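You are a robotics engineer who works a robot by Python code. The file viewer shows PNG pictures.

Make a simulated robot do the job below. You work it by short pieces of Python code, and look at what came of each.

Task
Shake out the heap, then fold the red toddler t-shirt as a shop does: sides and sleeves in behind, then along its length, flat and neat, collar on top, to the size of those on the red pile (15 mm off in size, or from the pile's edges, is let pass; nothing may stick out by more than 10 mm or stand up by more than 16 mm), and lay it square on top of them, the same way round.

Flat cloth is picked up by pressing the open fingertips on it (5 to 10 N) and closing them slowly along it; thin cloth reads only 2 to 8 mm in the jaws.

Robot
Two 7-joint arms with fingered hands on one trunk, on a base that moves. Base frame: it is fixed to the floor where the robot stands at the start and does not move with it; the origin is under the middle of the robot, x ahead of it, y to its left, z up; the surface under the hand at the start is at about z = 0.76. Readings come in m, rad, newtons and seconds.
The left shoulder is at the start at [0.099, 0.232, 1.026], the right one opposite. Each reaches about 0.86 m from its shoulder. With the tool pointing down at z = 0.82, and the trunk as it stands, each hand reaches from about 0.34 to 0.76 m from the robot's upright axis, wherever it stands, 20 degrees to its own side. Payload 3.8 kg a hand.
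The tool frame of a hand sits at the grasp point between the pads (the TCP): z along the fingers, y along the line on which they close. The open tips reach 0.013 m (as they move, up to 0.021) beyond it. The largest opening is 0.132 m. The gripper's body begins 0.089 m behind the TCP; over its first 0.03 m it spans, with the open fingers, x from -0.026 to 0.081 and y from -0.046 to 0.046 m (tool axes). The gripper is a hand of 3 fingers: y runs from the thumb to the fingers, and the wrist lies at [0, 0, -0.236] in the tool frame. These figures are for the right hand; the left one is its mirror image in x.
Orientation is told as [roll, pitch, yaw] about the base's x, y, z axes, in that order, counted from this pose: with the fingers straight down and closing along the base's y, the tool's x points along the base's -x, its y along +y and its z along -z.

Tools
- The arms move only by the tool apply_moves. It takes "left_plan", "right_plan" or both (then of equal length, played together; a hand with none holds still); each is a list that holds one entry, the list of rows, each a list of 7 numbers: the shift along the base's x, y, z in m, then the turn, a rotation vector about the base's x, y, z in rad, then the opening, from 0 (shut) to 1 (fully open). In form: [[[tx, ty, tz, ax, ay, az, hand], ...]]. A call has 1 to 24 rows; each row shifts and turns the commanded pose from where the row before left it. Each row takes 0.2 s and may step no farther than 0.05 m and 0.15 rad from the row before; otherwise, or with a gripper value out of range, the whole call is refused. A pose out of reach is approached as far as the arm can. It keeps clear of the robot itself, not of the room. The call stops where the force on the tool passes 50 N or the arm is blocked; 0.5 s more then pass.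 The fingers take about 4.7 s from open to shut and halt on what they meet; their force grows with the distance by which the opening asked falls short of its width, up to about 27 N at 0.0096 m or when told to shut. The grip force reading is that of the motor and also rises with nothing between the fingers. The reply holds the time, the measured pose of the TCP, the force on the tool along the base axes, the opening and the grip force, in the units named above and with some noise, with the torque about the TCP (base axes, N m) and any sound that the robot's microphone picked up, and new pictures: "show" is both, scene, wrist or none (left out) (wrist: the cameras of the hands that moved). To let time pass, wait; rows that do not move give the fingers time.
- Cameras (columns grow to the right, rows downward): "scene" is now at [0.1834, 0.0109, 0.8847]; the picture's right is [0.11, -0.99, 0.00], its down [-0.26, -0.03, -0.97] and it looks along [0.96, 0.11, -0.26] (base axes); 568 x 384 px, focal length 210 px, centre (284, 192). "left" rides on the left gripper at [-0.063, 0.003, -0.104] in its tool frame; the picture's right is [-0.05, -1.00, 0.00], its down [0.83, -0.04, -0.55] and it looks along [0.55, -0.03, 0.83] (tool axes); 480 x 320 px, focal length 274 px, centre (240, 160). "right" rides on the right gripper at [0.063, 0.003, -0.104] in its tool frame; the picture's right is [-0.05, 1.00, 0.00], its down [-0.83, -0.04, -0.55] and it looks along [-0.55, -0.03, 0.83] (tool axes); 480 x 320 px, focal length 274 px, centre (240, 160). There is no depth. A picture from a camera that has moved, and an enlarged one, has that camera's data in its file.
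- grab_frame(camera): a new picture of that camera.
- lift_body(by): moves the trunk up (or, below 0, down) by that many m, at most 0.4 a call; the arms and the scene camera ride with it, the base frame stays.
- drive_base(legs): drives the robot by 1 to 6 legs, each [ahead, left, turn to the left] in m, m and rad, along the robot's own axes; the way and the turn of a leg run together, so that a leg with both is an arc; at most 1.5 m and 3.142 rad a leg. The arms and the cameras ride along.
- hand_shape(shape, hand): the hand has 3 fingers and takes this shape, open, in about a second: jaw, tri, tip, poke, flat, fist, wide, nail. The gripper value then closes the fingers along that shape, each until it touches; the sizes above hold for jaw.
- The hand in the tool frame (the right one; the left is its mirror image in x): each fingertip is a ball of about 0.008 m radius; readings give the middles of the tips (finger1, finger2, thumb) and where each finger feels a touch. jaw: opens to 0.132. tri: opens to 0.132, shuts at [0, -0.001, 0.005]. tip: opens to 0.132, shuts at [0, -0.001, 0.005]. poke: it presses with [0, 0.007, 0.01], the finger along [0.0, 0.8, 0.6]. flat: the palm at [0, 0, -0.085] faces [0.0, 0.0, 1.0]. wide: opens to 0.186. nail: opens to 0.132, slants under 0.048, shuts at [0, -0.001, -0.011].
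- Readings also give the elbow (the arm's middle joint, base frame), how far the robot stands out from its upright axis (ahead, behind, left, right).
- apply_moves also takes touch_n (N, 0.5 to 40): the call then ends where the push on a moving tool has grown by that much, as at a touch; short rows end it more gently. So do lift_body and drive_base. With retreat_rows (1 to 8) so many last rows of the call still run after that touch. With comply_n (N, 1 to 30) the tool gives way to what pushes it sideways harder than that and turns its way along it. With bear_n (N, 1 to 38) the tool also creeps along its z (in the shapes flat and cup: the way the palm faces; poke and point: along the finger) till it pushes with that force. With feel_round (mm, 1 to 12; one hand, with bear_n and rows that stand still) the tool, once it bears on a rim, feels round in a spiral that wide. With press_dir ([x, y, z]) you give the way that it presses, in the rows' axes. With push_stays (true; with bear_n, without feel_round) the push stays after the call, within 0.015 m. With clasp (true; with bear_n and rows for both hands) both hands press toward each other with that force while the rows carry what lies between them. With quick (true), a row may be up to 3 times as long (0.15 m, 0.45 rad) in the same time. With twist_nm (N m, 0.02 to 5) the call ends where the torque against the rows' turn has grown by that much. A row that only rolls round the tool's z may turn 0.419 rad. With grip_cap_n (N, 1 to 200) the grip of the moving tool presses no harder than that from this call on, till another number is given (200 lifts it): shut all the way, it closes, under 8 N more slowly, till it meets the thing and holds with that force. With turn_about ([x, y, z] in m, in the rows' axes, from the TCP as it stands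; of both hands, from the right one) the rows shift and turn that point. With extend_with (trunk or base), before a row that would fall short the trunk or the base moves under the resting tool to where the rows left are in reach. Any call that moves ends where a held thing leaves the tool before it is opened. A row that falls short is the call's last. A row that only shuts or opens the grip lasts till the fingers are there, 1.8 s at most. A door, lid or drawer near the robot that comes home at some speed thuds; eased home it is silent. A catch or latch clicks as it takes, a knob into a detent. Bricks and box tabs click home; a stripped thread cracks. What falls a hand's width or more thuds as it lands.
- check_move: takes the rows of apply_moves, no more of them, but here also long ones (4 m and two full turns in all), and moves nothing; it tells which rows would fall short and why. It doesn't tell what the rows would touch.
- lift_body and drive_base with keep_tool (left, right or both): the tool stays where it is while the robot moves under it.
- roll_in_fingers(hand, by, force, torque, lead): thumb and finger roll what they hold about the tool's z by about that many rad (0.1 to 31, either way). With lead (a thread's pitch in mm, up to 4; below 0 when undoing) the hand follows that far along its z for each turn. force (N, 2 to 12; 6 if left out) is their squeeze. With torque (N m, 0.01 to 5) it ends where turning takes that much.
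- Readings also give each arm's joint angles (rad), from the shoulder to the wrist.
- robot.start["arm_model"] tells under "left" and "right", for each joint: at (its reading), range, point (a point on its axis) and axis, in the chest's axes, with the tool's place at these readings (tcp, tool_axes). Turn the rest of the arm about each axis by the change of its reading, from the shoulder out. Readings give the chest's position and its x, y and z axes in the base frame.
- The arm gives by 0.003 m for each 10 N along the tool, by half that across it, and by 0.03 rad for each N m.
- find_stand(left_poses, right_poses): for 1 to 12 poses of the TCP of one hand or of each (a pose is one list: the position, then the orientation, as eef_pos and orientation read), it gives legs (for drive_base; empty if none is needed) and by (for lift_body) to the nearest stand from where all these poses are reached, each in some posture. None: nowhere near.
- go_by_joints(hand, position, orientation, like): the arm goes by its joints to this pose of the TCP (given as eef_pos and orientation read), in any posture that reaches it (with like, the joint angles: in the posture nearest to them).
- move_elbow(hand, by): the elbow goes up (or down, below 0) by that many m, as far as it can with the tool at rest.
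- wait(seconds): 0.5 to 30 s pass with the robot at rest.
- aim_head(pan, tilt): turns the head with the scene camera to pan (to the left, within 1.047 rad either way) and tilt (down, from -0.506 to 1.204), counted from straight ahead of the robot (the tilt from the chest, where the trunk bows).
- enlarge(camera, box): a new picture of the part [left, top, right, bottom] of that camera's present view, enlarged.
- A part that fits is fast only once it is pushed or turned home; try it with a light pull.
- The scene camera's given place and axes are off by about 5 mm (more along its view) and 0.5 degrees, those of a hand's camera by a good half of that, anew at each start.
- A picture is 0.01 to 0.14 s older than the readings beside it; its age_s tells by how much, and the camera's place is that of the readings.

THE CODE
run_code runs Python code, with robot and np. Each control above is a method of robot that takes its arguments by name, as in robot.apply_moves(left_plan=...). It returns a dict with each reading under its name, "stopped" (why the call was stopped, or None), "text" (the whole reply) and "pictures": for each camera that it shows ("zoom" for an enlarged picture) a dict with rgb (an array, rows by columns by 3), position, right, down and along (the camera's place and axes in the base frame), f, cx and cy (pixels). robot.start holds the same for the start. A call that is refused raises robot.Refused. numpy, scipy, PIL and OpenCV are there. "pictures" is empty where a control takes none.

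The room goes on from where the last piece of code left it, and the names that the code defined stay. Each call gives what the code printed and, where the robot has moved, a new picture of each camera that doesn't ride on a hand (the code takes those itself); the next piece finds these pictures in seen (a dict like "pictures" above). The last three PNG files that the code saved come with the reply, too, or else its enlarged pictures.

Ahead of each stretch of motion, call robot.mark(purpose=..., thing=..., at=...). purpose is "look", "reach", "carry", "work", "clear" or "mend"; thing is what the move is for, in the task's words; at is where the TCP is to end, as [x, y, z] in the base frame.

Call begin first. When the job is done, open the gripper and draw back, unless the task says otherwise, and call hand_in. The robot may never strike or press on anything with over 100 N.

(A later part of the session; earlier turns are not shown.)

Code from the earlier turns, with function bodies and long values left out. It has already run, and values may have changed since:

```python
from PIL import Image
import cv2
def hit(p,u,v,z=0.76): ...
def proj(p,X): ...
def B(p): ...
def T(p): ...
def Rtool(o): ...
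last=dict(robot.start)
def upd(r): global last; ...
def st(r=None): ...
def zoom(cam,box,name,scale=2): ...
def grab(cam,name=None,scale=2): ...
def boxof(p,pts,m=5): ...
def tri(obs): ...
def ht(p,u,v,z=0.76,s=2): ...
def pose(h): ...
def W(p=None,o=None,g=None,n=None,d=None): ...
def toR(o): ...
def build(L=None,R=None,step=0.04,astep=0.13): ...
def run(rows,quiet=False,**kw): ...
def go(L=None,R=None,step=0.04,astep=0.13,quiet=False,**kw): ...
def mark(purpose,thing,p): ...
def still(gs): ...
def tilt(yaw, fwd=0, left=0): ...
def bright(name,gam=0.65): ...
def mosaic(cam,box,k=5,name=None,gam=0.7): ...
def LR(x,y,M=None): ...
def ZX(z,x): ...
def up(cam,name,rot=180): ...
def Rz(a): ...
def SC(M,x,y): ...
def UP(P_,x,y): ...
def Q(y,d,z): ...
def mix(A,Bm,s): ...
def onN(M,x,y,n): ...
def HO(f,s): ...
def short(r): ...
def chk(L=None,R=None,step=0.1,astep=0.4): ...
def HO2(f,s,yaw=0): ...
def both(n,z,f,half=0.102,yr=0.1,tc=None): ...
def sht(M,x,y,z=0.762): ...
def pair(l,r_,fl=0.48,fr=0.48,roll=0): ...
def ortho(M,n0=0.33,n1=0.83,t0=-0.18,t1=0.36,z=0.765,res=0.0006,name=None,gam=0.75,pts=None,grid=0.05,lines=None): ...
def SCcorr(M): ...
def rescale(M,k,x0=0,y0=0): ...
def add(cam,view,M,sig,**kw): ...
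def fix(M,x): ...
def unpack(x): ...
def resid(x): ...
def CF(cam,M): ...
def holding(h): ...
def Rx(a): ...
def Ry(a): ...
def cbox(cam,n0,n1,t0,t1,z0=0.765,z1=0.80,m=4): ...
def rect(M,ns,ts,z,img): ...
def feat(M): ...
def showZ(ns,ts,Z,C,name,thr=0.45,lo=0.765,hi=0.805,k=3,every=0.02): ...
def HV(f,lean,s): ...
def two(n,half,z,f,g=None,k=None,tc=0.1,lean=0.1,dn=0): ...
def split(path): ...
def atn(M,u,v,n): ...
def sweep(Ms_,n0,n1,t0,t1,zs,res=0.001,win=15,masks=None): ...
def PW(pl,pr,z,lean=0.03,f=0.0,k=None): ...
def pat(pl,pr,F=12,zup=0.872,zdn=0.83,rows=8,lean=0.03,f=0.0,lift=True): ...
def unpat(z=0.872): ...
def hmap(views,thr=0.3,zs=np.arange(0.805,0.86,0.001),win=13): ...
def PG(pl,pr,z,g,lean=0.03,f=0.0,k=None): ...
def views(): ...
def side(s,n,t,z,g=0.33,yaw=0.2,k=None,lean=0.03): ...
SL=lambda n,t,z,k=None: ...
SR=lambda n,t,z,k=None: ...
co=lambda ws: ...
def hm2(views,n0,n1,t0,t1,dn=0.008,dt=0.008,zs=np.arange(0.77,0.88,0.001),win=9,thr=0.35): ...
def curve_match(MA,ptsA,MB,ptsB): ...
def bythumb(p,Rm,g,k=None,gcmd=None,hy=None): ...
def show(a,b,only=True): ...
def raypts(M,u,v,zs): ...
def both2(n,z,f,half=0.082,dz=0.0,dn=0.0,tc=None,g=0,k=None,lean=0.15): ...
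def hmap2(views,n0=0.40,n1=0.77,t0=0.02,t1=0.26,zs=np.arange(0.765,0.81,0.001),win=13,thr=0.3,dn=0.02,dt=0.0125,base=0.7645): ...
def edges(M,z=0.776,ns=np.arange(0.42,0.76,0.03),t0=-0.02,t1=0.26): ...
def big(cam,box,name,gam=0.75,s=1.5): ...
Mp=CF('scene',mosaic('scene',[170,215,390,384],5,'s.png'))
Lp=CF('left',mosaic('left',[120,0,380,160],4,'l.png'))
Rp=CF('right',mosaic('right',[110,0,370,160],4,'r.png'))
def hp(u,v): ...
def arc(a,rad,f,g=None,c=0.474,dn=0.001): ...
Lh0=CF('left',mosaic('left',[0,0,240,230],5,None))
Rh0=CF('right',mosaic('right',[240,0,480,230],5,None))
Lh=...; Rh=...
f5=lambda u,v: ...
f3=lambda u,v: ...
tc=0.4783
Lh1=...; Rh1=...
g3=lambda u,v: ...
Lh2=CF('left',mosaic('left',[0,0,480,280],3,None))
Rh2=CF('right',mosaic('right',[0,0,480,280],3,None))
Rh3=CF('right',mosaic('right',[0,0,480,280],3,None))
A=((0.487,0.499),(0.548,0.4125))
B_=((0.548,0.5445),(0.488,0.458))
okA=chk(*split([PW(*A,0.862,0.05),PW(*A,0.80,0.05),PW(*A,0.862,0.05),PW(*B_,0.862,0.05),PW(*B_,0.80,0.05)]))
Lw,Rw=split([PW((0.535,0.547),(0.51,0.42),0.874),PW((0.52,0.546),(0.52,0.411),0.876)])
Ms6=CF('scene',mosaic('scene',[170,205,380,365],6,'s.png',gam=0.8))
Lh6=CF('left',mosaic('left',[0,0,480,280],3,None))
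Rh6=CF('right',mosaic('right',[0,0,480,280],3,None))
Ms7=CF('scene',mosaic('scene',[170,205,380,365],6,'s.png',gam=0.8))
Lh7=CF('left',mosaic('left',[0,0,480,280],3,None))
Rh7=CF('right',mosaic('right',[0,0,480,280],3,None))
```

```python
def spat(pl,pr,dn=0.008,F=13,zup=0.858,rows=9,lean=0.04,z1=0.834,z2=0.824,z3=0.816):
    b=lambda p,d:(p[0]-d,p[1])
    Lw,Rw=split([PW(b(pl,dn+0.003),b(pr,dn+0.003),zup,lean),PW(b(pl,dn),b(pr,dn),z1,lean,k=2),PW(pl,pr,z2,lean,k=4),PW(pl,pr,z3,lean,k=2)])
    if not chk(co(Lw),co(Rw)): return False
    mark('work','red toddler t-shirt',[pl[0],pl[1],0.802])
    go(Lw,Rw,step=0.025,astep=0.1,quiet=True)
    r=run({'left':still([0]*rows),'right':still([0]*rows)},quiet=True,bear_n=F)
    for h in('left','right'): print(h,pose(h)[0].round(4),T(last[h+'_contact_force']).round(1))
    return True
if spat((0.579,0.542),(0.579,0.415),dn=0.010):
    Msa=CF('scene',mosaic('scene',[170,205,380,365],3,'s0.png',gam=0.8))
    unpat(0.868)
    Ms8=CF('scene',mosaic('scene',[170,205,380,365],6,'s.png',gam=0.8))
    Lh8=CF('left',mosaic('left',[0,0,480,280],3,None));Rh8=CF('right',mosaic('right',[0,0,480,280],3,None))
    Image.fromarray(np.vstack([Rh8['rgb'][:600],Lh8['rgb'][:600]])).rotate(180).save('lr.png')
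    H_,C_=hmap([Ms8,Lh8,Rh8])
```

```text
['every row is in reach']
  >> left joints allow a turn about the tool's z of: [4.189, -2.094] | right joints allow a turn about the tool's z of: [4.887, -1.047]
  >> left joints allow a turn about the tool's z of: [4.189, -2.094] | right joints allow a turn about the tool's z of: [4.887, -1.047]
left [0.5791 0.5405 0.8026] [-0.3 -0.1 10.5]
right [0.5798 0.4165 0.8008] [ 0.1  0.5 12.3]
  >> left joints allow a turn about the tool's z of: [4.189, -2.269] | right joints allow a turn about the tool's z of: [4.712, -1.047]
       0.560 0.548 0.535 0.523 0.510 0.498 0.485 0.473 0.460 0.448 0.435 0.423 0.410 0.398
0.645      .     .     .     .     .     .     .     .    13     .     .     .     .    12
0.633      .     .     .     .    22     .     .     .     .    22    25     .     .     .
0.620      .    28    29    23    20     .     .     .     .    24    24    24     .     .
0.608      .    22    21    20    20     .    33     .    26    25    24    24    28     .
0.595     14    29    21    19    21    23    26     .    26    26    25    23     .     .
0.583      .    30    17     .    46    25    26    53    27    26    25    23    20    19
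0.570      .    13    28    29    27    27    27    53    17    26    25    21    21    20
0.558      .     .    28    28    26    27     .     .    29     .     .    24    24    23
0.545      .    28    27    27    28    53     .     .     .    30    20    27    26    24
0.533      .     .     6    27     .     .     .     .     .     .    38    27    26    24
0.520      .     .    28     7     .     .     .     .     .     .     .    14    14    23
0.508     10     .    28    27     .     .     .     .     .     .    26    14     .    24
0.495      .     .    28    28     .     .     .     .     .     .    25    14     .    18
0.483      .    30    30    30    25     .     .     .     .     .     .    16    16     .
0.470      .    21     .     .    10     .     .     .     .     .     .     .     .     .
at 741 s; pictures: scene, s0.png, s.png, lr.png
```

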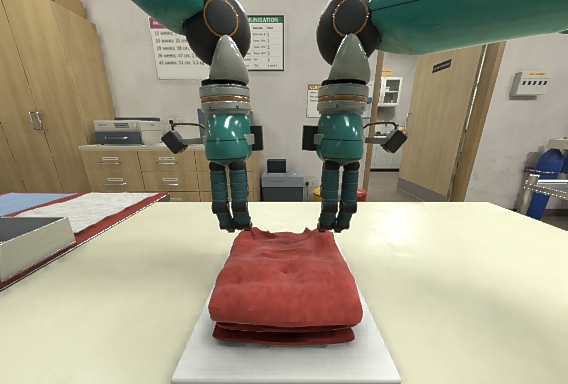

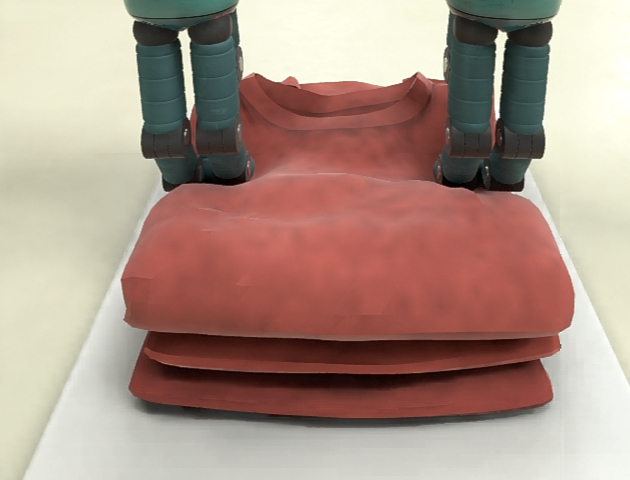

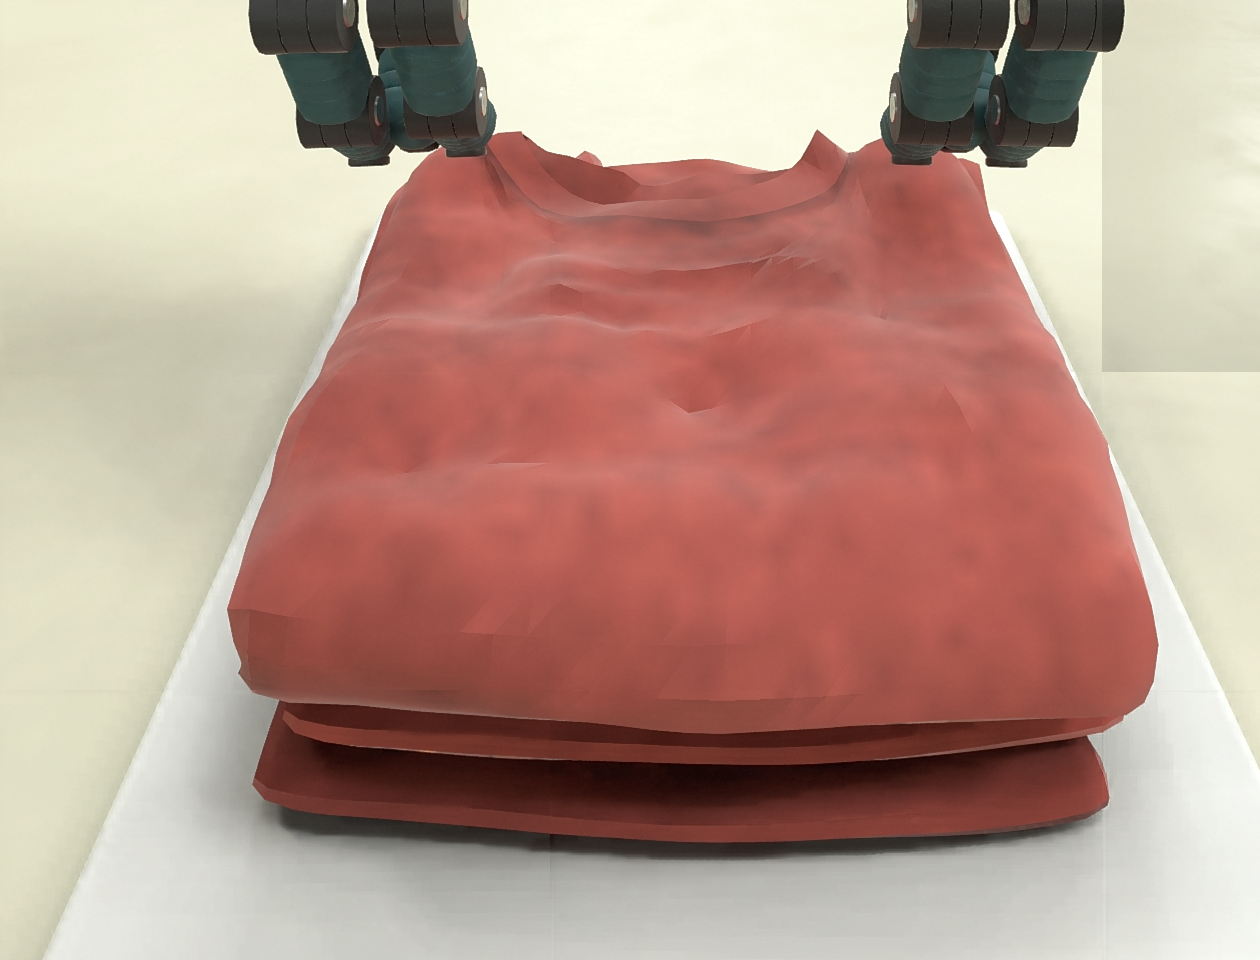

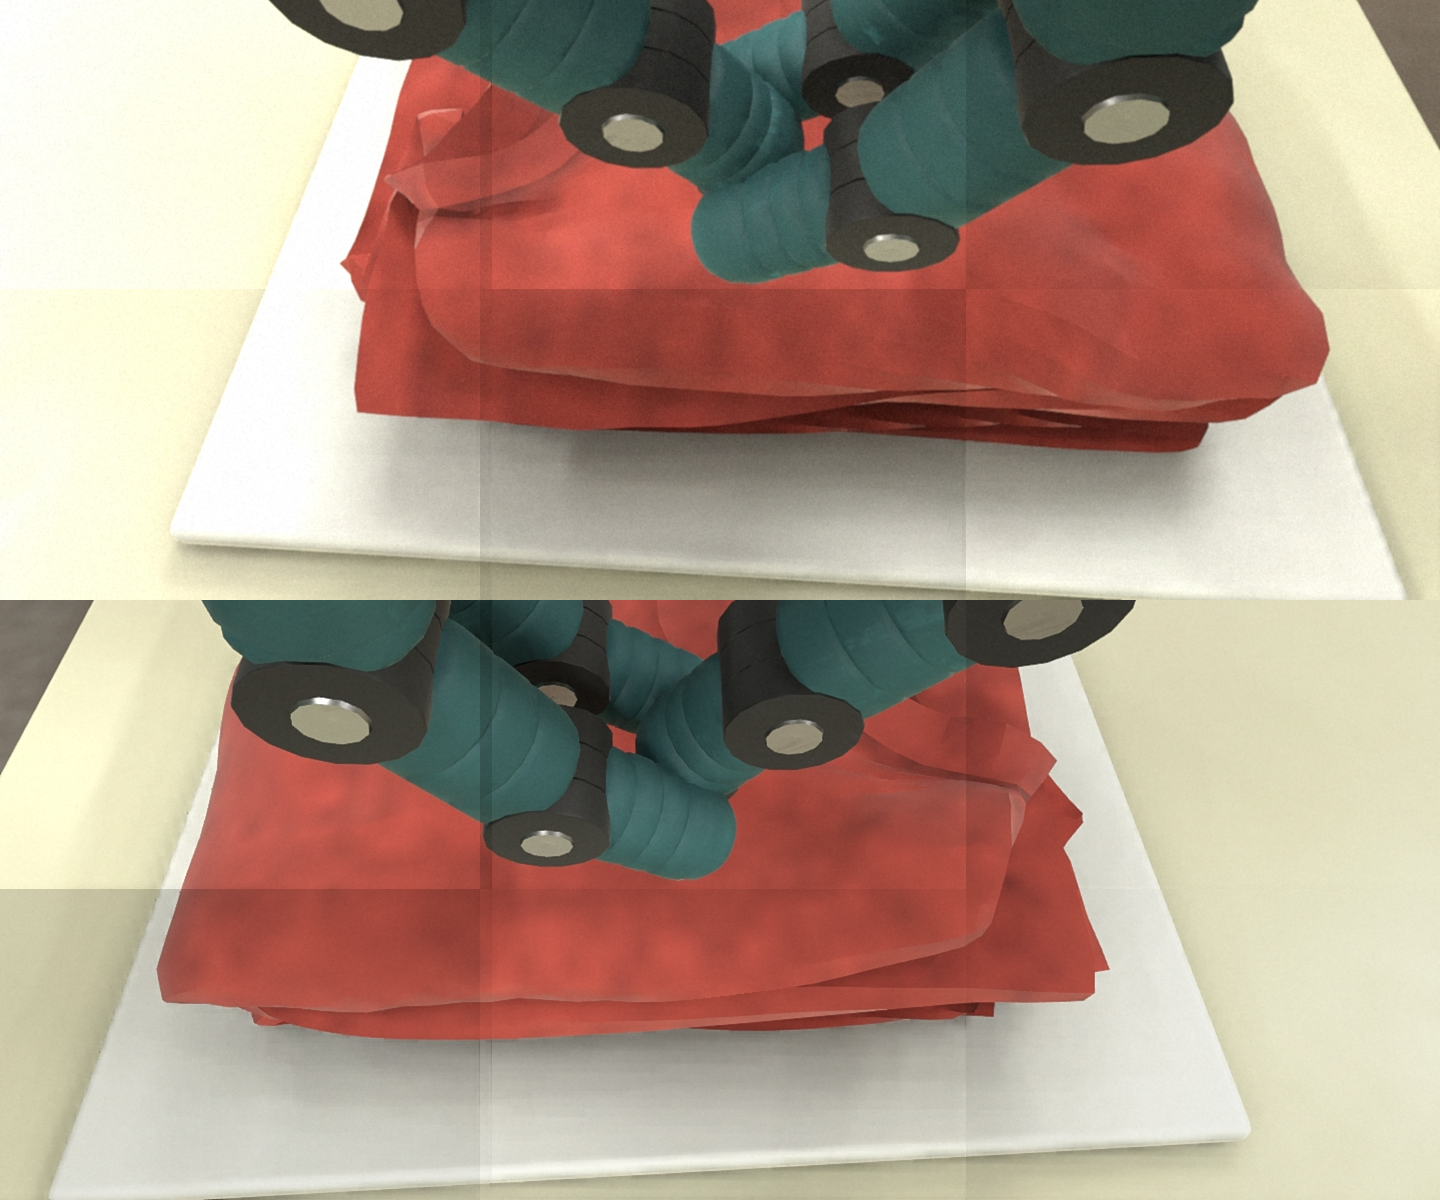

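```python
if spat((0.628,0.5305),(0.630,0.429),dn=0.007,F=11,zup=0.862,rows=8,lean=0.06,z1=0.838,z2=0.826,z3=0.816):
    Msa=CF('scene',mosaic('scene',[170,205,380,365],3,'s0.png',gam=0.8))
    pL,pR=pose('left')[0],pose('right')[0]
    mark('clear','red toddler t-shirt',[0.575,tc,0.92])
    Lw=[W([pL[0],pL[1],0.858],None,0,n=3),W([0.61,0.54,0.89],HV(0,0.04,-1),0.5,n=4),W([0.57,0.555,0.92],HV(0,0.03,-1),1.0,n=12)]
    Rw=[W([pR[0],pR[1],0.858],None,0,n=3),W([0.61,0.418,0.89],HV(0,0.04,1),0.5,n=4),W([0.57,0.402,0.92],HV(0,0.03,1),1.0,n=12)]
    go(Lw,Rw,step=0.025)
    Ms9=CF('scene',mosaic('scene',[170,205,380,365],6,'s.png',gam=0.8))
    Lh9=CF('left',mosaic('left',[60,0,440,260],4,None));Rh9=CF('right',mosaic('right',[40,0,420,260],4,None))
    Image.fromarray(Lh9['rgb']).rotate(180).save('l.png');Image.fromarray(Rh9['rgb']).rotate(180).save('r.png')
    H_,C_=hmap([Ms9,Lh9,Rh9])
```

```text
['every row is in reach']
  >> left joints allow a turn about the tool's z of: [4.189, -2.269] | right joints allow a turn about the tool's z of: [4.887, -0.873]
  >> left joints allow a turn about the tool's z of: [4.189, -2.269] | right joints allow a turn about the tool's z of: [4.887, -0.873]
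left [0.6281 0.5292 0.8043] [0.1 0.2 8.2]
right [0.6296 0.4306 0.8027] [0.8 0.6 8.5]
  >> left joints allow a turn about the tool's z of: [4.189, -2.269] | right joints allow a turn about the tool's z of: [4.887, -1.047]
left T [0.5707 0.5555 0.9162] rpyT [0.003 0.036 1.571] F [ 0.3 -0.3  0.3] w 0.1317 gf 0.0 q [ 2.45  0.89 -2.05  1.86 -1.07  1.    1.17]
right T [0.5708 0.4021 0.9155] rpyT [ 0.002 -0.03   1.578] F [ 0.9  0.9 -0.2] w 0.1317 gf 0.1 q [ 1.89  0.92 -1.29  1.85  1.67 -1.52 -1.8 ]
stopped None t 750.2
       0.560 0.548 0.535 0.523 0.510 0.498 0.485 0.473 0.460 0.448 0.435 0.423 0.410 0.398
0.645      .     .     .     .    21     .     .    28    15    25    24     .     .     .
0.633      .    25     .     .    21     .    11    17    20    21    23    24    26     .
0.620      .    22    21    19    19    19    11     .    21    21    22    24    25     .
0.608      .    22    21    20    21     .    25    25    24    22    22    27    27     .
0.595      .    23    22    22    22    56    26    25    25    24    27    27    28    26
0.583      .    25    22    22    58    27    27    27    28     .    27    26    25    25
0.570      .    25    22    58    28    27    28    28    30    29    28    25    25    25
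0.558      .    26     .     .    28    28    28    29    30    30    29    26    27    26
0.545      .    28    28    28    31     .    28     .    30    31    30    28    28    27
0.533      .     .    29    29    32    32     .    24    26    29    30    29    29     .
0.520      .     .     .    27    32    31    25    24    27    28    30    29    29    26
0.508      .     .    25    25    28    28    27    26     .     .    28    27    27    25
0.495      .    31    26    27    28    28    28    27    27    28    27    27    25    22
0.483      .    31    31    27     .     .     .     .     .     .     .     .     .     .
0.470      .     .     .     .     5     .     .    21     .     .     .     .     .     .
at 750 s; pictures: scene, s.png, l.png, r.png
```

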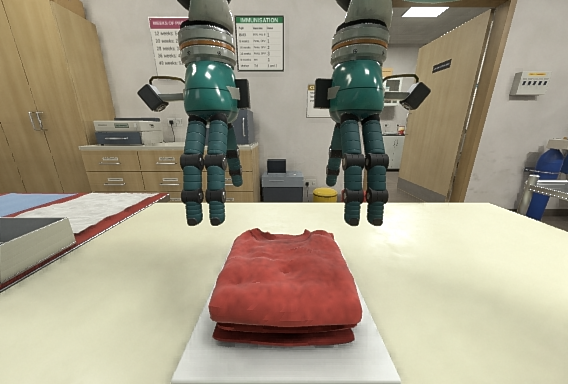

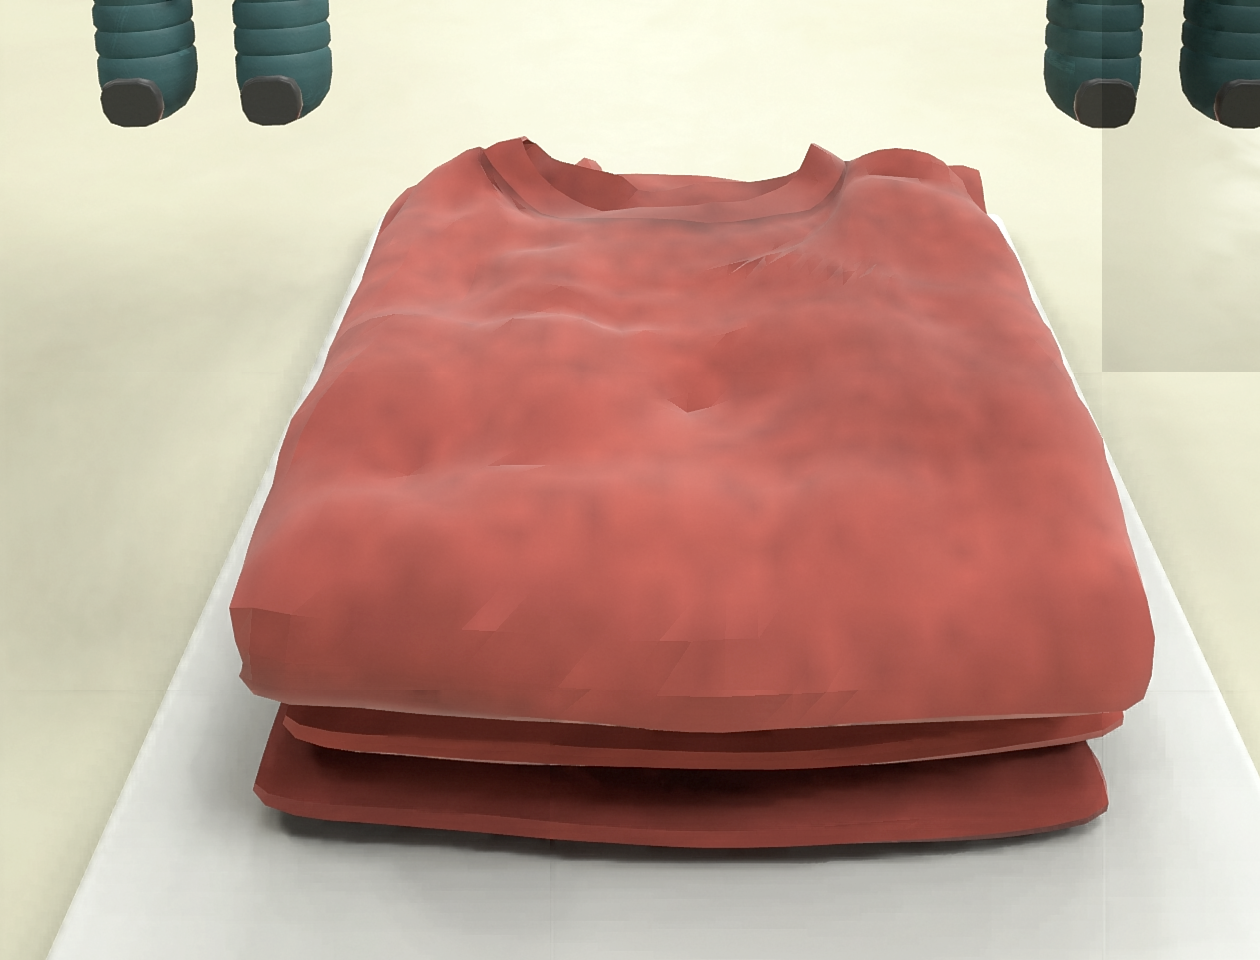

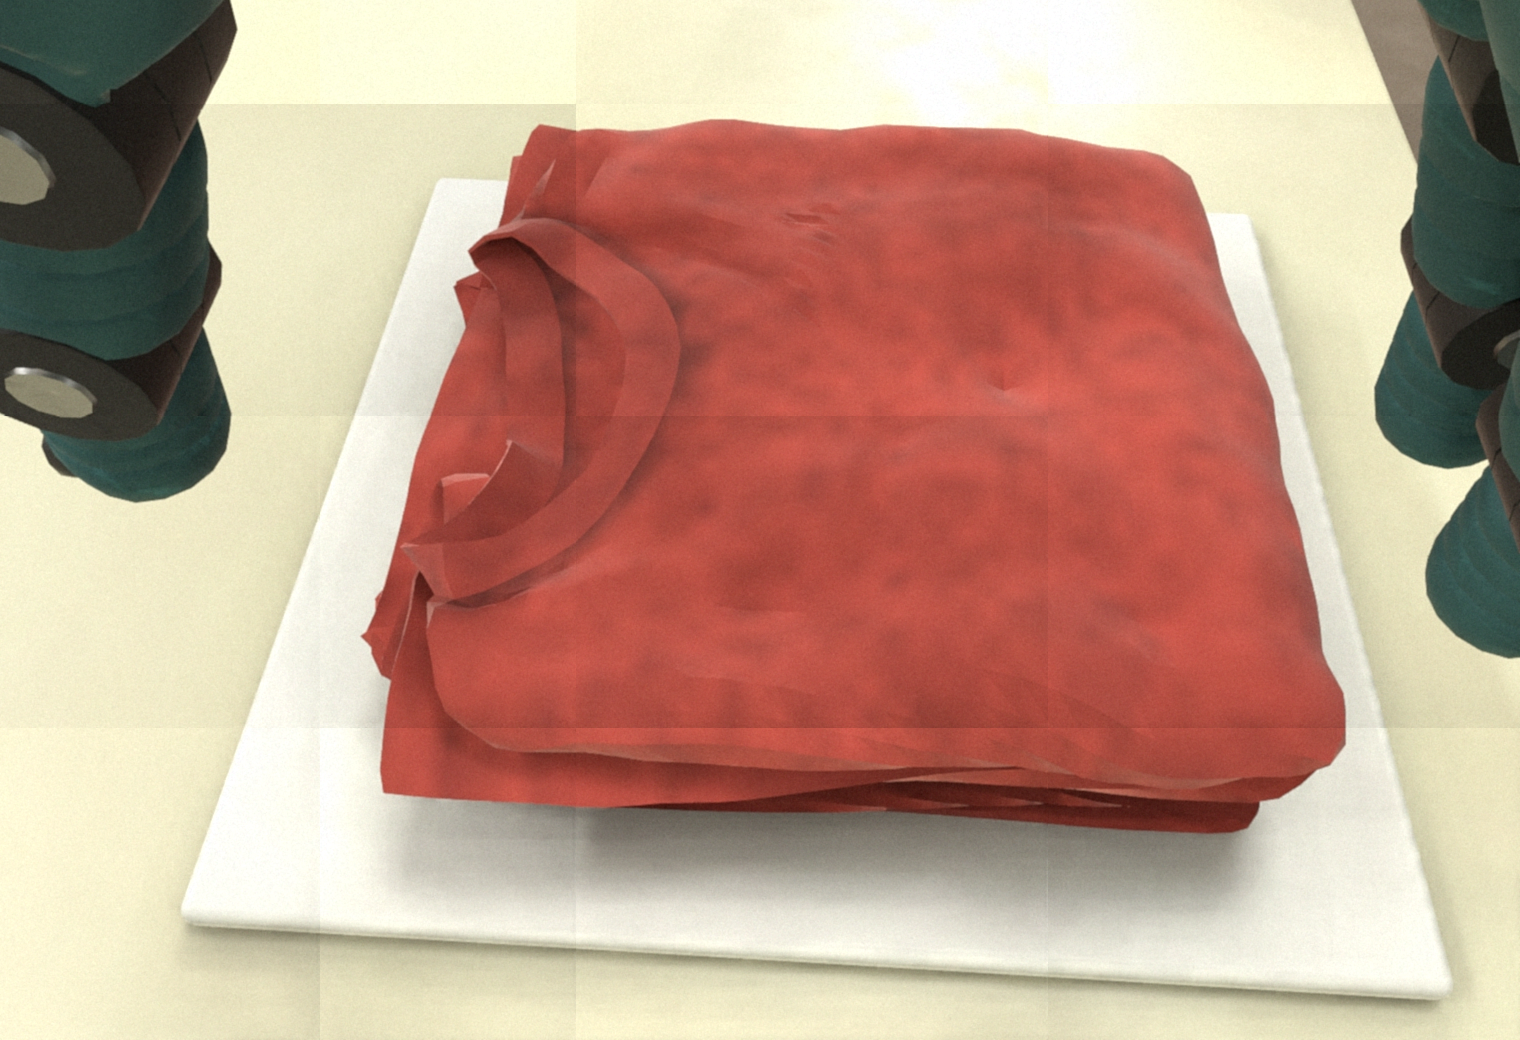

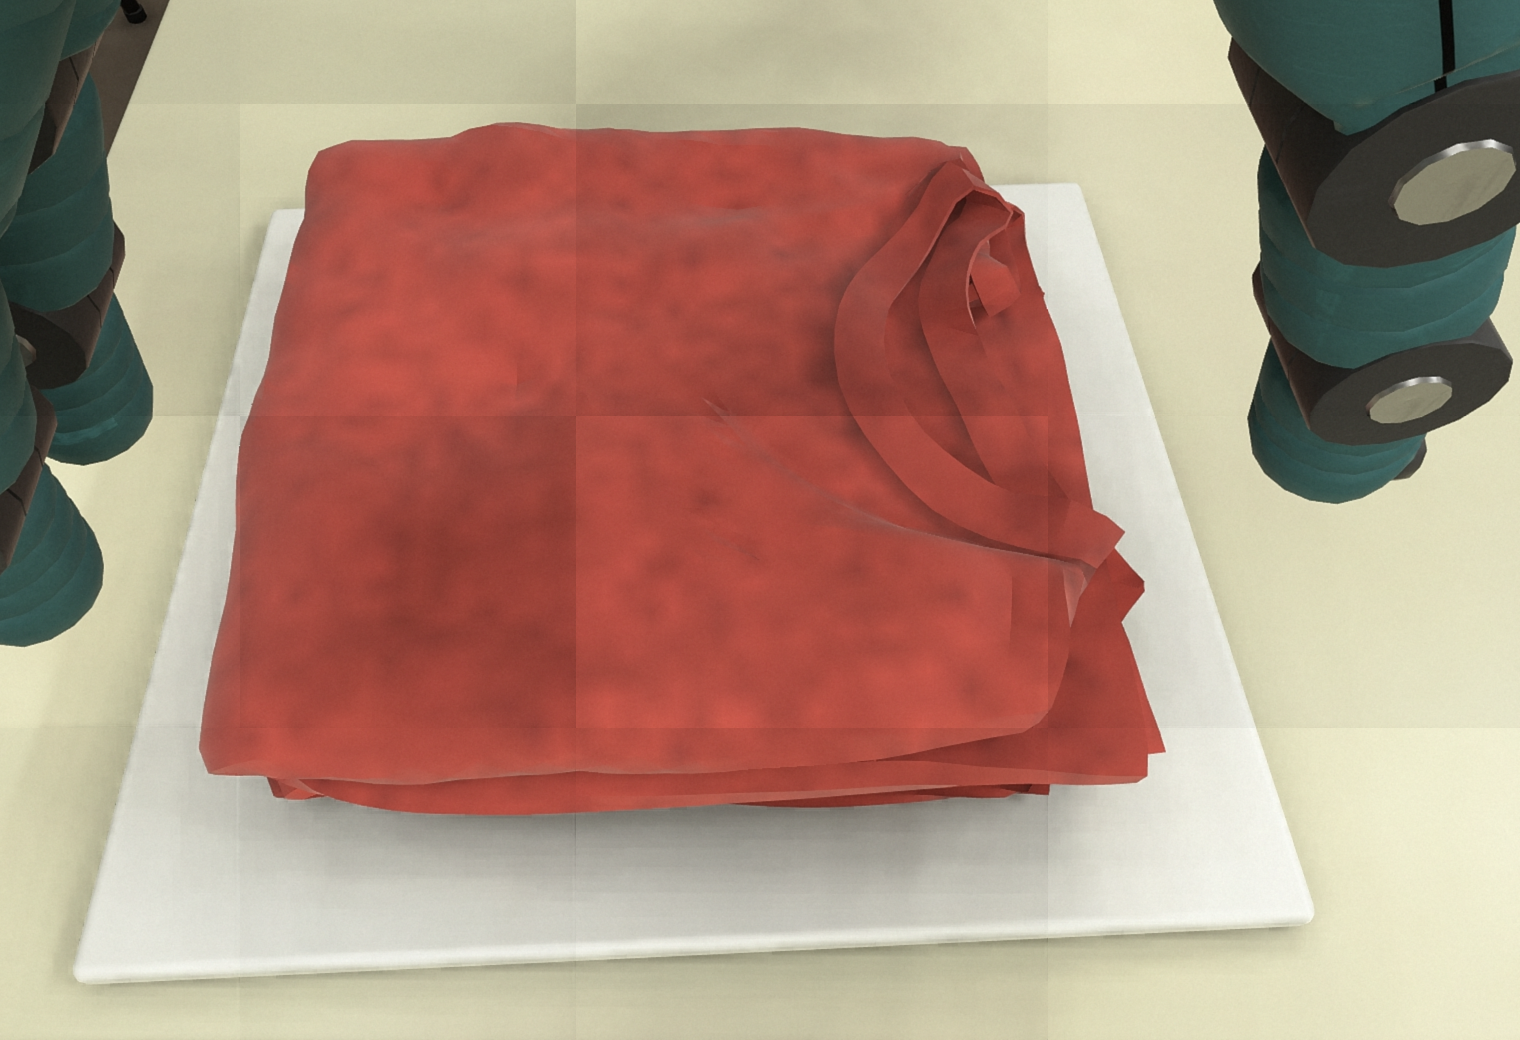

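```python
f4=lambda u,v:(1520-u,1040-v)
Lq=lambda u,v:(Lh9,*f4(u,v));Rq=lambda u,v:(Rh9,*f4(u,v));Sq=lambda u,v:(Ms9,u,v)
def P(nm,*o):
    X,res=tri(list(o));print('%-22s'%nm,X.round(4),res)
P('board far L',Lq(184,910),Rq(1078,184));P('board far R',Lq(438,180),Rq(1311,912))
P('board near L',Lq(1449,985),Rq(275,211));P('board near R',Lq(1248,215),Rq(77,968))
P('neck L',Lq(402,546),Rq(1012,208),Sq(525,138));P('neck R',Lq(469,250),Rq(1124,532),Sq(813,144))
P('hem R top',Lq(540,126),Rq(1146,776),Sq(978,170));P('hem R inner',Lq(513,157),Rq(1165,751))
P('hem L crumple',Lq(362,636),Rq(1024,215))
P('hem L',Lq(384,792),Sq(385,215))
P('pile neck R',Lq(455,286),Rq(1144,586))
P('fold L top',Lq(1332,764),Sq(231,608),Rq(320,152));P('fold L low',Lq(1282,797),Sq(240,678))
P('fold R top',Rq(200,748),Sq(1153,640));P('fold R low',Rq(210,772),Sq(1143,700))
P('lowest pile L',Lq(1245,829),Sq(255,790));P('lowest pile R',Rq(275,797),Sq(1108,805))
for nm,M,q,z in [('L side',Lh9,[(700,803),(900,790),(1100,790),(1230,797)],0.808),('L side top',Lh9,[(500,749),(750,768),(1000,766),(1200,786)],0.82),('R side',Rh9,[(350,803),(500,814),(700,803),(900,790),(1140,781)],0.803),('R side top',Rh9,[(300,775),(600,772),(850,758),(1035,725)],0.82),('fold',Lh9,[(1343,720),(1312,580),(1280,450),(1250,360)],0.818),('fold r',Rh9,[(202,740),(232,580),(240,440),(270,360)],0.818),('hem far',Lh9,[(400,550),(415,460),(450,370)],0.812),('hem far r',Rh9,[(1090,500),(1065,370),(1030,270)],0.812)]:
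    print(nm,[tuple(T(hit(M,*f4(u,v),z))[:2].round(4)) for u,v in q])
print('fold mid scene',[T(hit(Ms9,720,700,z)).round(4) for z in (0.812,0.818)])
a=ortho(Lh9,0.44,0.70,0.478,0.60,0.815,0.0003,grid=0.02);b=ortho(Rh9,0.44,0.70,0.356,0.478,0.815,0.0003,grid=0.02)
Image.fromarray(np.hstack([a,b])).save('o1.png')
```

```text
board far L            [0.6917 0.5831 0.7754] [0.0003 0.0003]
board far R            [0.6899 0.373  0.7776] [0.0002 0.0002]
board near L           [0.4406 0.584  0.774 ] [0.0018 0.0018]
board near R           [0.4417 0.3736 0.7757] [0.0027 0.0027]
neck L                 [0.6483 0.5261 0.8251] [0.0014 0.0015 0.0024]
neck R                 [0.6562 0.4394 0.8184] [0.0007 0.001  0.0012]
hem R top              [0.6482 0.3904 0.8153] [0.0006 0.0006 0.0007]
hem R inner            [0.6555 0.3963 0.8098] [0.0003 0.0003]
hem L crumple          [0.6576 0.537  0.8094] [0.0003 0.0003]
hem L                  [0.6448 0.5686 0.8034] [0.0035 0.0035]
pile neck R            [0.6651 0.4349 0.7994] [0.0003 0.0003]
fold L top             [0.475  0.5569 0.8222] [0.0008 0.0013 0.0014]
fold L low             [0.4774 0.5584 0.8057] [0.0001 0.0001]
fold R top             [0.4767 0.4002 0.8168] [0.0022 0.0022]
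fold R low             [0.4747 0.4004 0.805 ] [0.0012 0.0012]
lowest pile L          [0.476  0.5578 0.781 ] [0.0001 0.0001]
lowest pile R          [0.4773 0.4031 0.7774] [0.0014 0.0014]
L side [(np.float64(0.5864), np.float64(0.5658)), (np.float64(0.5494), np.float64(0.5615)), (np.float64(0.5121), np.float64(0.5597)), (np.float64(0.488), np.float64(0.5597))]
L side top [(np.float64(0.622), np.float64(0.5614)), (np.float64(0.577), np.float64(0.5626)), (np.float64(0.5326), np.float64(0.56)), (np.float64(0.4975), np.float64(0.5617))]
R side [(np.float64(0.5021), np.float64(0.3952)), (np.float64(0.5306), np.float64(0.392)), (np.float64(0.5682), np.float64(0.3924)), (np.float64(0.6063), np.float64(0.3932)), (np.float64(0.6523), np.float64(0.393))]
R side top [(np.float64(0.4979), np.float64(0.3955)), (np.float64(0.5508), np.float64(0.3938)), (np.float64(0.5952), np.float64(0.3944)), (np.float64(0.6294), np.float64(0.399))]
fold [(np.float64(0.4684), np.float64(0.5476)), (np.float64(0.4678), np.float64(0.5191)), (np.float64(0.4677), np.float64(0.4881)), (np.float64(0.4695), np.float64(0.4635))]
fold r [(np.float64(0.4783), np.float64(0.4032)), (np.float64(0.4769), np.float64(0.4352)), (np.float64(0.4714), np.float64(0.4687)), (np.float64(0.4737), np.float64(0.4903))]
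hem far [(np.float64(0.6536), np.float64(0.5188)), (np.float64(0.6561), np.float64(0.4967)), (np.float64(0.6542), np.float64(0.4717))]
hem far r [(np.float64(0.6537), np.float64(0.4496)), (np.float64(0.6562), np.float64(0.4843)), (np.float64(0.6544), np.float64(0.5156))]
fold mid scene [array([0.4677, 0.4732, 0.812 ]), array([0.4625, 0.4734, 0.818 ])]
at 750 s; pictures: o1.png
```

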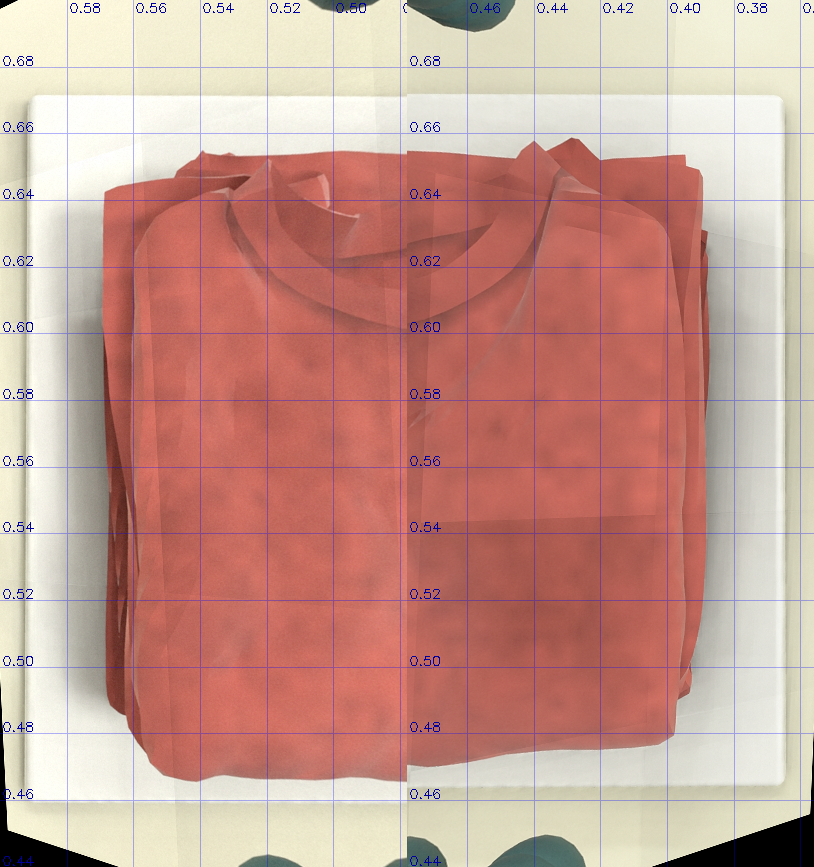

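```python
P('low hem R',(Rh0,*f5(1008,1004)),(Rh,*f3(711,630)),(Rh1,*g3(927,620)),(Rh3,*g3(1165,652)),Rq(1049,795))
P('top hem R',(Rh0,*f5(1028,975)),(Rh1,*g3(985,595)),(Rh2,*g3(942,593)))
P('low hem L',(Lh0,*f5(163,1030)),(Lh,*f3(347,622)),(Lh1,*g3(502,609)),(Lh2,*g3(552,602)))
print('Lp sides',[T(hit(Lp,u,v,z))[:2].round(4) for u,v,z in[(700,74,0.802),(872,90,0.797),(850,73,0.78),(700,48,0.78),(480,49,0.785),(480,75,0.797),(600,46,0.78)]])
print('Rh2 low side',[T(hit(Rh2,*g3(u,v),z))[:2].round(4) for u,v,z in[(630,634,0.78),(630,634,0.79)]],'Lh2',[T(hit(Lh2,*g3(u,v),z))[:2].round(4) for u,v,z in[(720,625,0.78),(1100,635,0.78)]])
for z in (0.803,0.808,0.813): print(z,'mine hemL',T(hit(Lh9,*f4(384,792),z)).round(4),T(hit(Lh9,*f4(600,806),z)).round(4),'hemR',T(hit(Rh9,*f4(1141,781),z)).round(4),T(hit(Rh9,*f4(500,814),z)).round(4))
Sa=big('scene',[222,222,262,272],'sa.png',s=3);Sb=big('scene',[312,222,352,272],'sb.png',s=3)
ia=Image.open('sa.png');ib=Image.open('sb.png');Image.fromarray(np.hstack([np.array(ia),np.array(ib)])).save('s.png');print(ia.size)
```

```text
low hem R              [0.6431 0.3994 0.7715] [0.0004 0.0005 0.0003 0.0003 0.0009]
top hem R              [0.6503 0.3989 0.7851] [0.     0.0001 0.0001]
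low hem L              [0.6431 0.5552 0.7753] [0.0004 0.0006 0.0004 0.0003]
Lp sides [array([0.595 , 0.5587]), array([0.6421, 0.5561]), array([0.6414, 0.5564]), array([0.599 , 0.5604]), array([0.5398, 0.5583]), array([0.5395, 0.5548]), array([0.572 , 0.5596])]
Rh2 low side [array([0.5955, 0.3961]), array([0.5964, 0.393 ])] Lh2 [array([0.6117, 0.5596]), array([0.5452, 0.5581])]
0.803 mine hemL [0.647  0.5654 0.803 ] [0.6057 0.5659 0.803 ] hemR [0.6525 0.393  0.803 ] [0.5306 0.392  0.803 ]
0.808 mine hemL [0.6451 0.5667 0.808 ] [0.6048 0.5672 0.808 ] hemR [0.6506 0.3916 0.808 ] [0.5315 0.3906 0.808 ]
0.813 mine hemL [0.6433 0.5681 0.813 ] [0.6038 0.5685 0.813 ] hemR [0.6486 0.3902 0.813 ] [0.5324 0.3893 0.813 ]
(720, 900)
at 750 s; pictures: sa.png, sb.png, s.png
```

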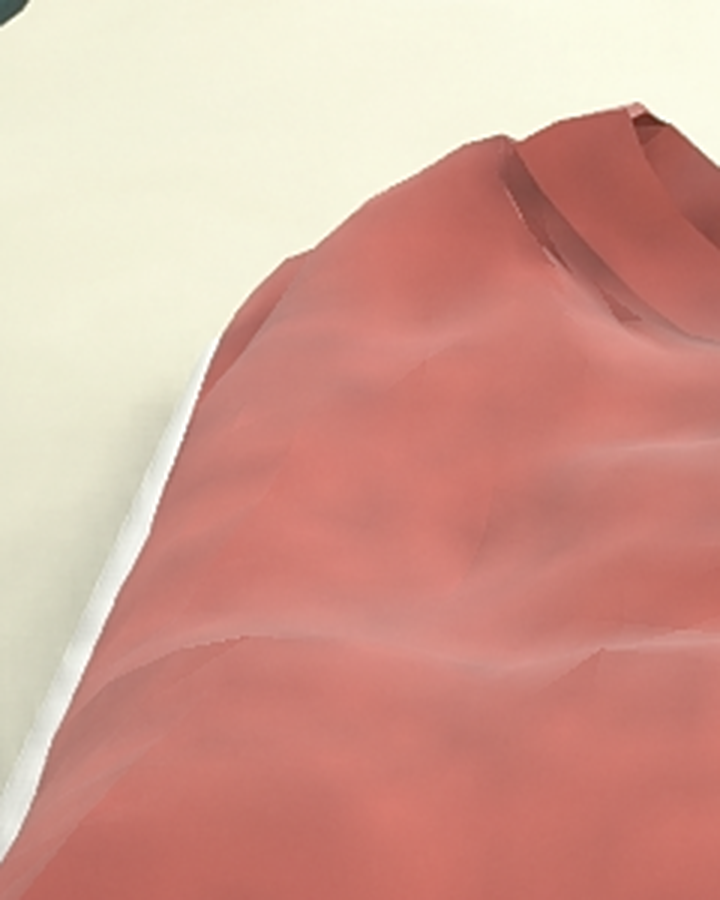

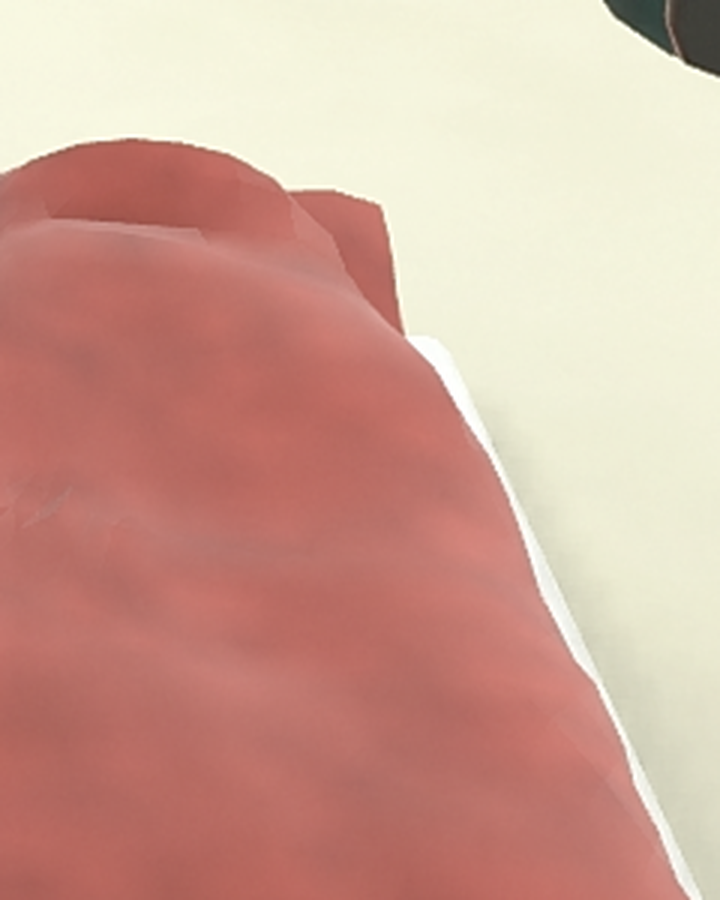

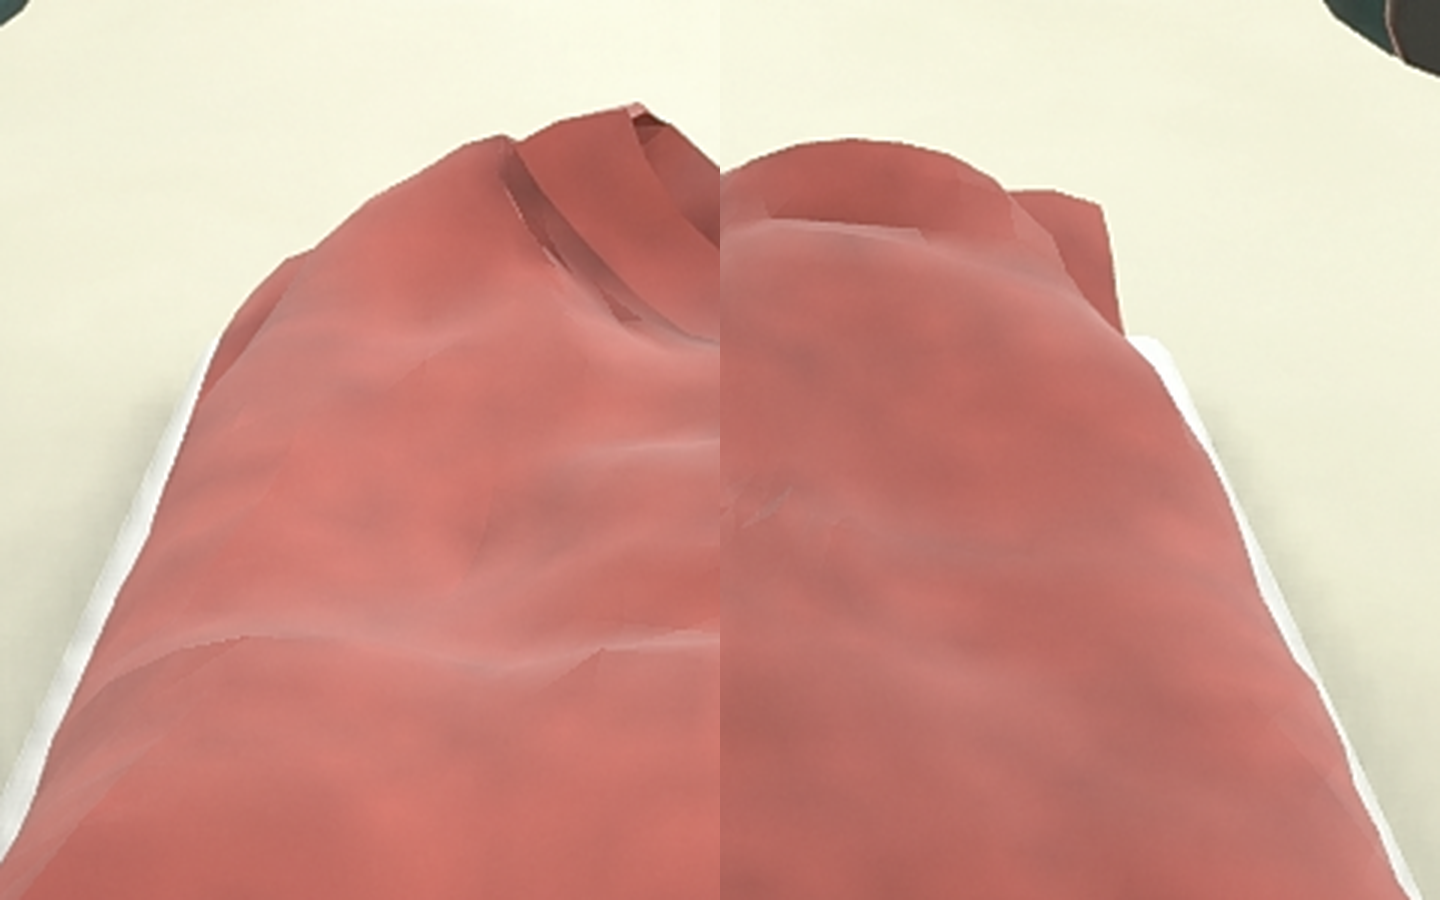

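```python
P('hem L',Lq(384,792),(Sa,290/3,258/3));P('hem L2',Lq(384,792),(Sa,228/3,325/3))
P('hem R',Rq(1146,776),(Sb,381/3,206/3));P('hem R2',Rq(1141,781),(Sb,381/3,206/3))
print(atn(Sa,290/3,258/3,0.644).round(4),atn(Sb,381/3,206/3,0.649).round(4))
for u,v in[(228,325),(197,410),(150,530),(60,720)]: print('L sil',[T(hit(Sa,u/3,v/3,z))[:2].round(4) for z in(0.803,0.808,0.815)])
for u,v in[(405,335),(490,455),(560,635),(640,790)]: print('R sil',[T(hit(Sb,u/3,v/3,z))[:2].round(4) for z in(0.803,0.808,0.818)])
print('pile by scene',[T(hit(Mp,u,v,z))[:2].round(4) for u,v,z in[(340,175,0.798),(818,172,0.80),(310,270,0.798),(852,270,0.80),(285,375,0.795),(880,375,0.80)]])
```

```text
hem L                  [0.6456 0.5656 0.8091] [0.0015 0.0015]
hem L2                 [0.6448 0.5683 0.8046] [0.0027 0.0027]
hem R                  [0.6492 0.3905 0.8141] [0.0003 0.0003]
hem R2                 [0.6483 0.3901 0.8142] [0.0003 0.0003]
[0.644  0.5638 0.8109] [0.649  0.3902 0.814 ]
L sil [array([0.6445, 0.5707]), array([0.6358, 0.5684]), array([0.6237, 0.5651])]
L sil [array([0.6283, 0.57  ]), array([0.62  , 0.5677]), array([0.6084, 0.5644])]
L sil [array([0.6075, 0.5694]), array([0.5997, 0.5671]), array([0.5889, 0.5638])]
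L sil [array([0.5788, 0.5699]), array([0.5718, 0.5675]), array([0.562 , 0.5642])]
R sil [array([0.6424, 0.3885]), array([0.6338, 0.3908]), array([0.6165, 0.3953])]
R sil [array([0.6202, 0.3854]), array([0.6121, 0.3878]), array([0.596 , 0.3925])]
R sil [array([0.5911, 0.3864]), array([0.5838, 0.3887]), array([0.5691, 0.3934])]
R sil [array([0.5695, 0.3855]), array([0.5627, 0.3879]), array([0.5491, 0.3926])]
pile by scene [array([0.6191, 0.5596]), array([0.6178, 0.3955]), array([0.5682, 0.5575]), array([0.5657, 0.3969]), array([0.5292, 0.5549]), array([0.5239, 0.4003])]
at 750 s; pictures: none, as the robot has not moved
```

```python
Hp,Cp=hmap([Mp,Lp,Rp],zs=np.arange(0.785,0.825,0.001),win=17)
ok=Cp>0.45;print('pile top pct',np.percentile(Hp[ok],[10,25,50,75,90]).round(4),ok.mean())
Hs,Cs=sweep([Ms9,Lh9,Rh9],0.47,0.65,0.40,0.56,np.arange(0.805,0.845,0.0005),win=21)
ok=Cs>0.45;print('shirt top pct',np.percentile(Hs[ok],[5,25,50,75,90,95,98]).round(4),ok.mean())
P('dimple',Lq(1003,385),Sq(688,411))
P('wrinkle',Lq(800,218),Rq(710,402))
P('back collar kink',Lq(510,441),Rq(975,330))
P('flap loop',Lq(442,479),Rq(1018,298),Sq(590,158))
im=np.clip((Hs-0.81)/0.03,0,1);im=cv2.applyColorMap((im*255).astype(np.uint8),cv2.COLORMAP_JET)[...,::-1].copy();im[~ok]=128
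Image.fromarray(im).resize((640,720),Image.NEAREST).save('h.png')
```

```text
0.560 0.548 0.535 0.523 0.510 0.498 0.485 0.473 0.460 0.448 0.435 0.423 0.410 0.398
0.645      .    -1     1     3     5    -4    -4     9     7     7     8     5     .     .
0.633      .     0     0     0    -2    -3    10    10     8   -10     .     3     2     .
0.620     -4    -2    -1    -1    -1    -1    -1    11     .     .     3     3     .     .
0.608      .     .    -2    -1    -1    -3     .     .     .     .     .     .    11     .
0.595      .     .     .    -1    -1    -4     .     .     .     .     .     .     .     .
0.583      .     .     .     .     .     .     .     .     .     .     .     .     .     .
0.570      .     .     .     .     .     .     .     .     .     .     .     .     .     .
0.558      .     .     .     .     .     .     .     .     .     .     .     .    24     .
0.545      .     .     .     .     .     .     .     .     .     .     .     .    24     .
0.533      .     .     .     .     .     .     .     .     .     .     .     .    24     .
0.520      .     .    15     .     .     .     .     .     .     .     .     .     .     .
0.508      .    -3     2     1     .     .     .     .     .    -2    -1     .     .     .
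0.495      .     .     2     1     0     .     .     .     .    -2    -1     .     5     .
0.483      .     .     2     1     .     .     .     .     .    11    11    10     .     .
0.470      .     .     .     .     .     .     .     .     .     .     .     .     .     .
pile top pct [0.797 0.799 0.799 0.802 0.81 ] 0.09137889973803287
shirt top pct [0.82   0.822  0.8255 0.828  0.829  0.8295 0.8305] 0.21035654232867781
dimple                 [0.5275 0.4783 0.8231] [0.0006 0.0006]
wrinkle                [0.5731 0.4535 0.8477] [0.0005 0.0005]
back collar kink       [0.6353 0.4934 0.8164] [0.0005 0.0005]
flap loop              [0.6477 0.5057 0.8174] [0.0014 0.0028 0.0036]
at 750 s; pictures: h.png
```

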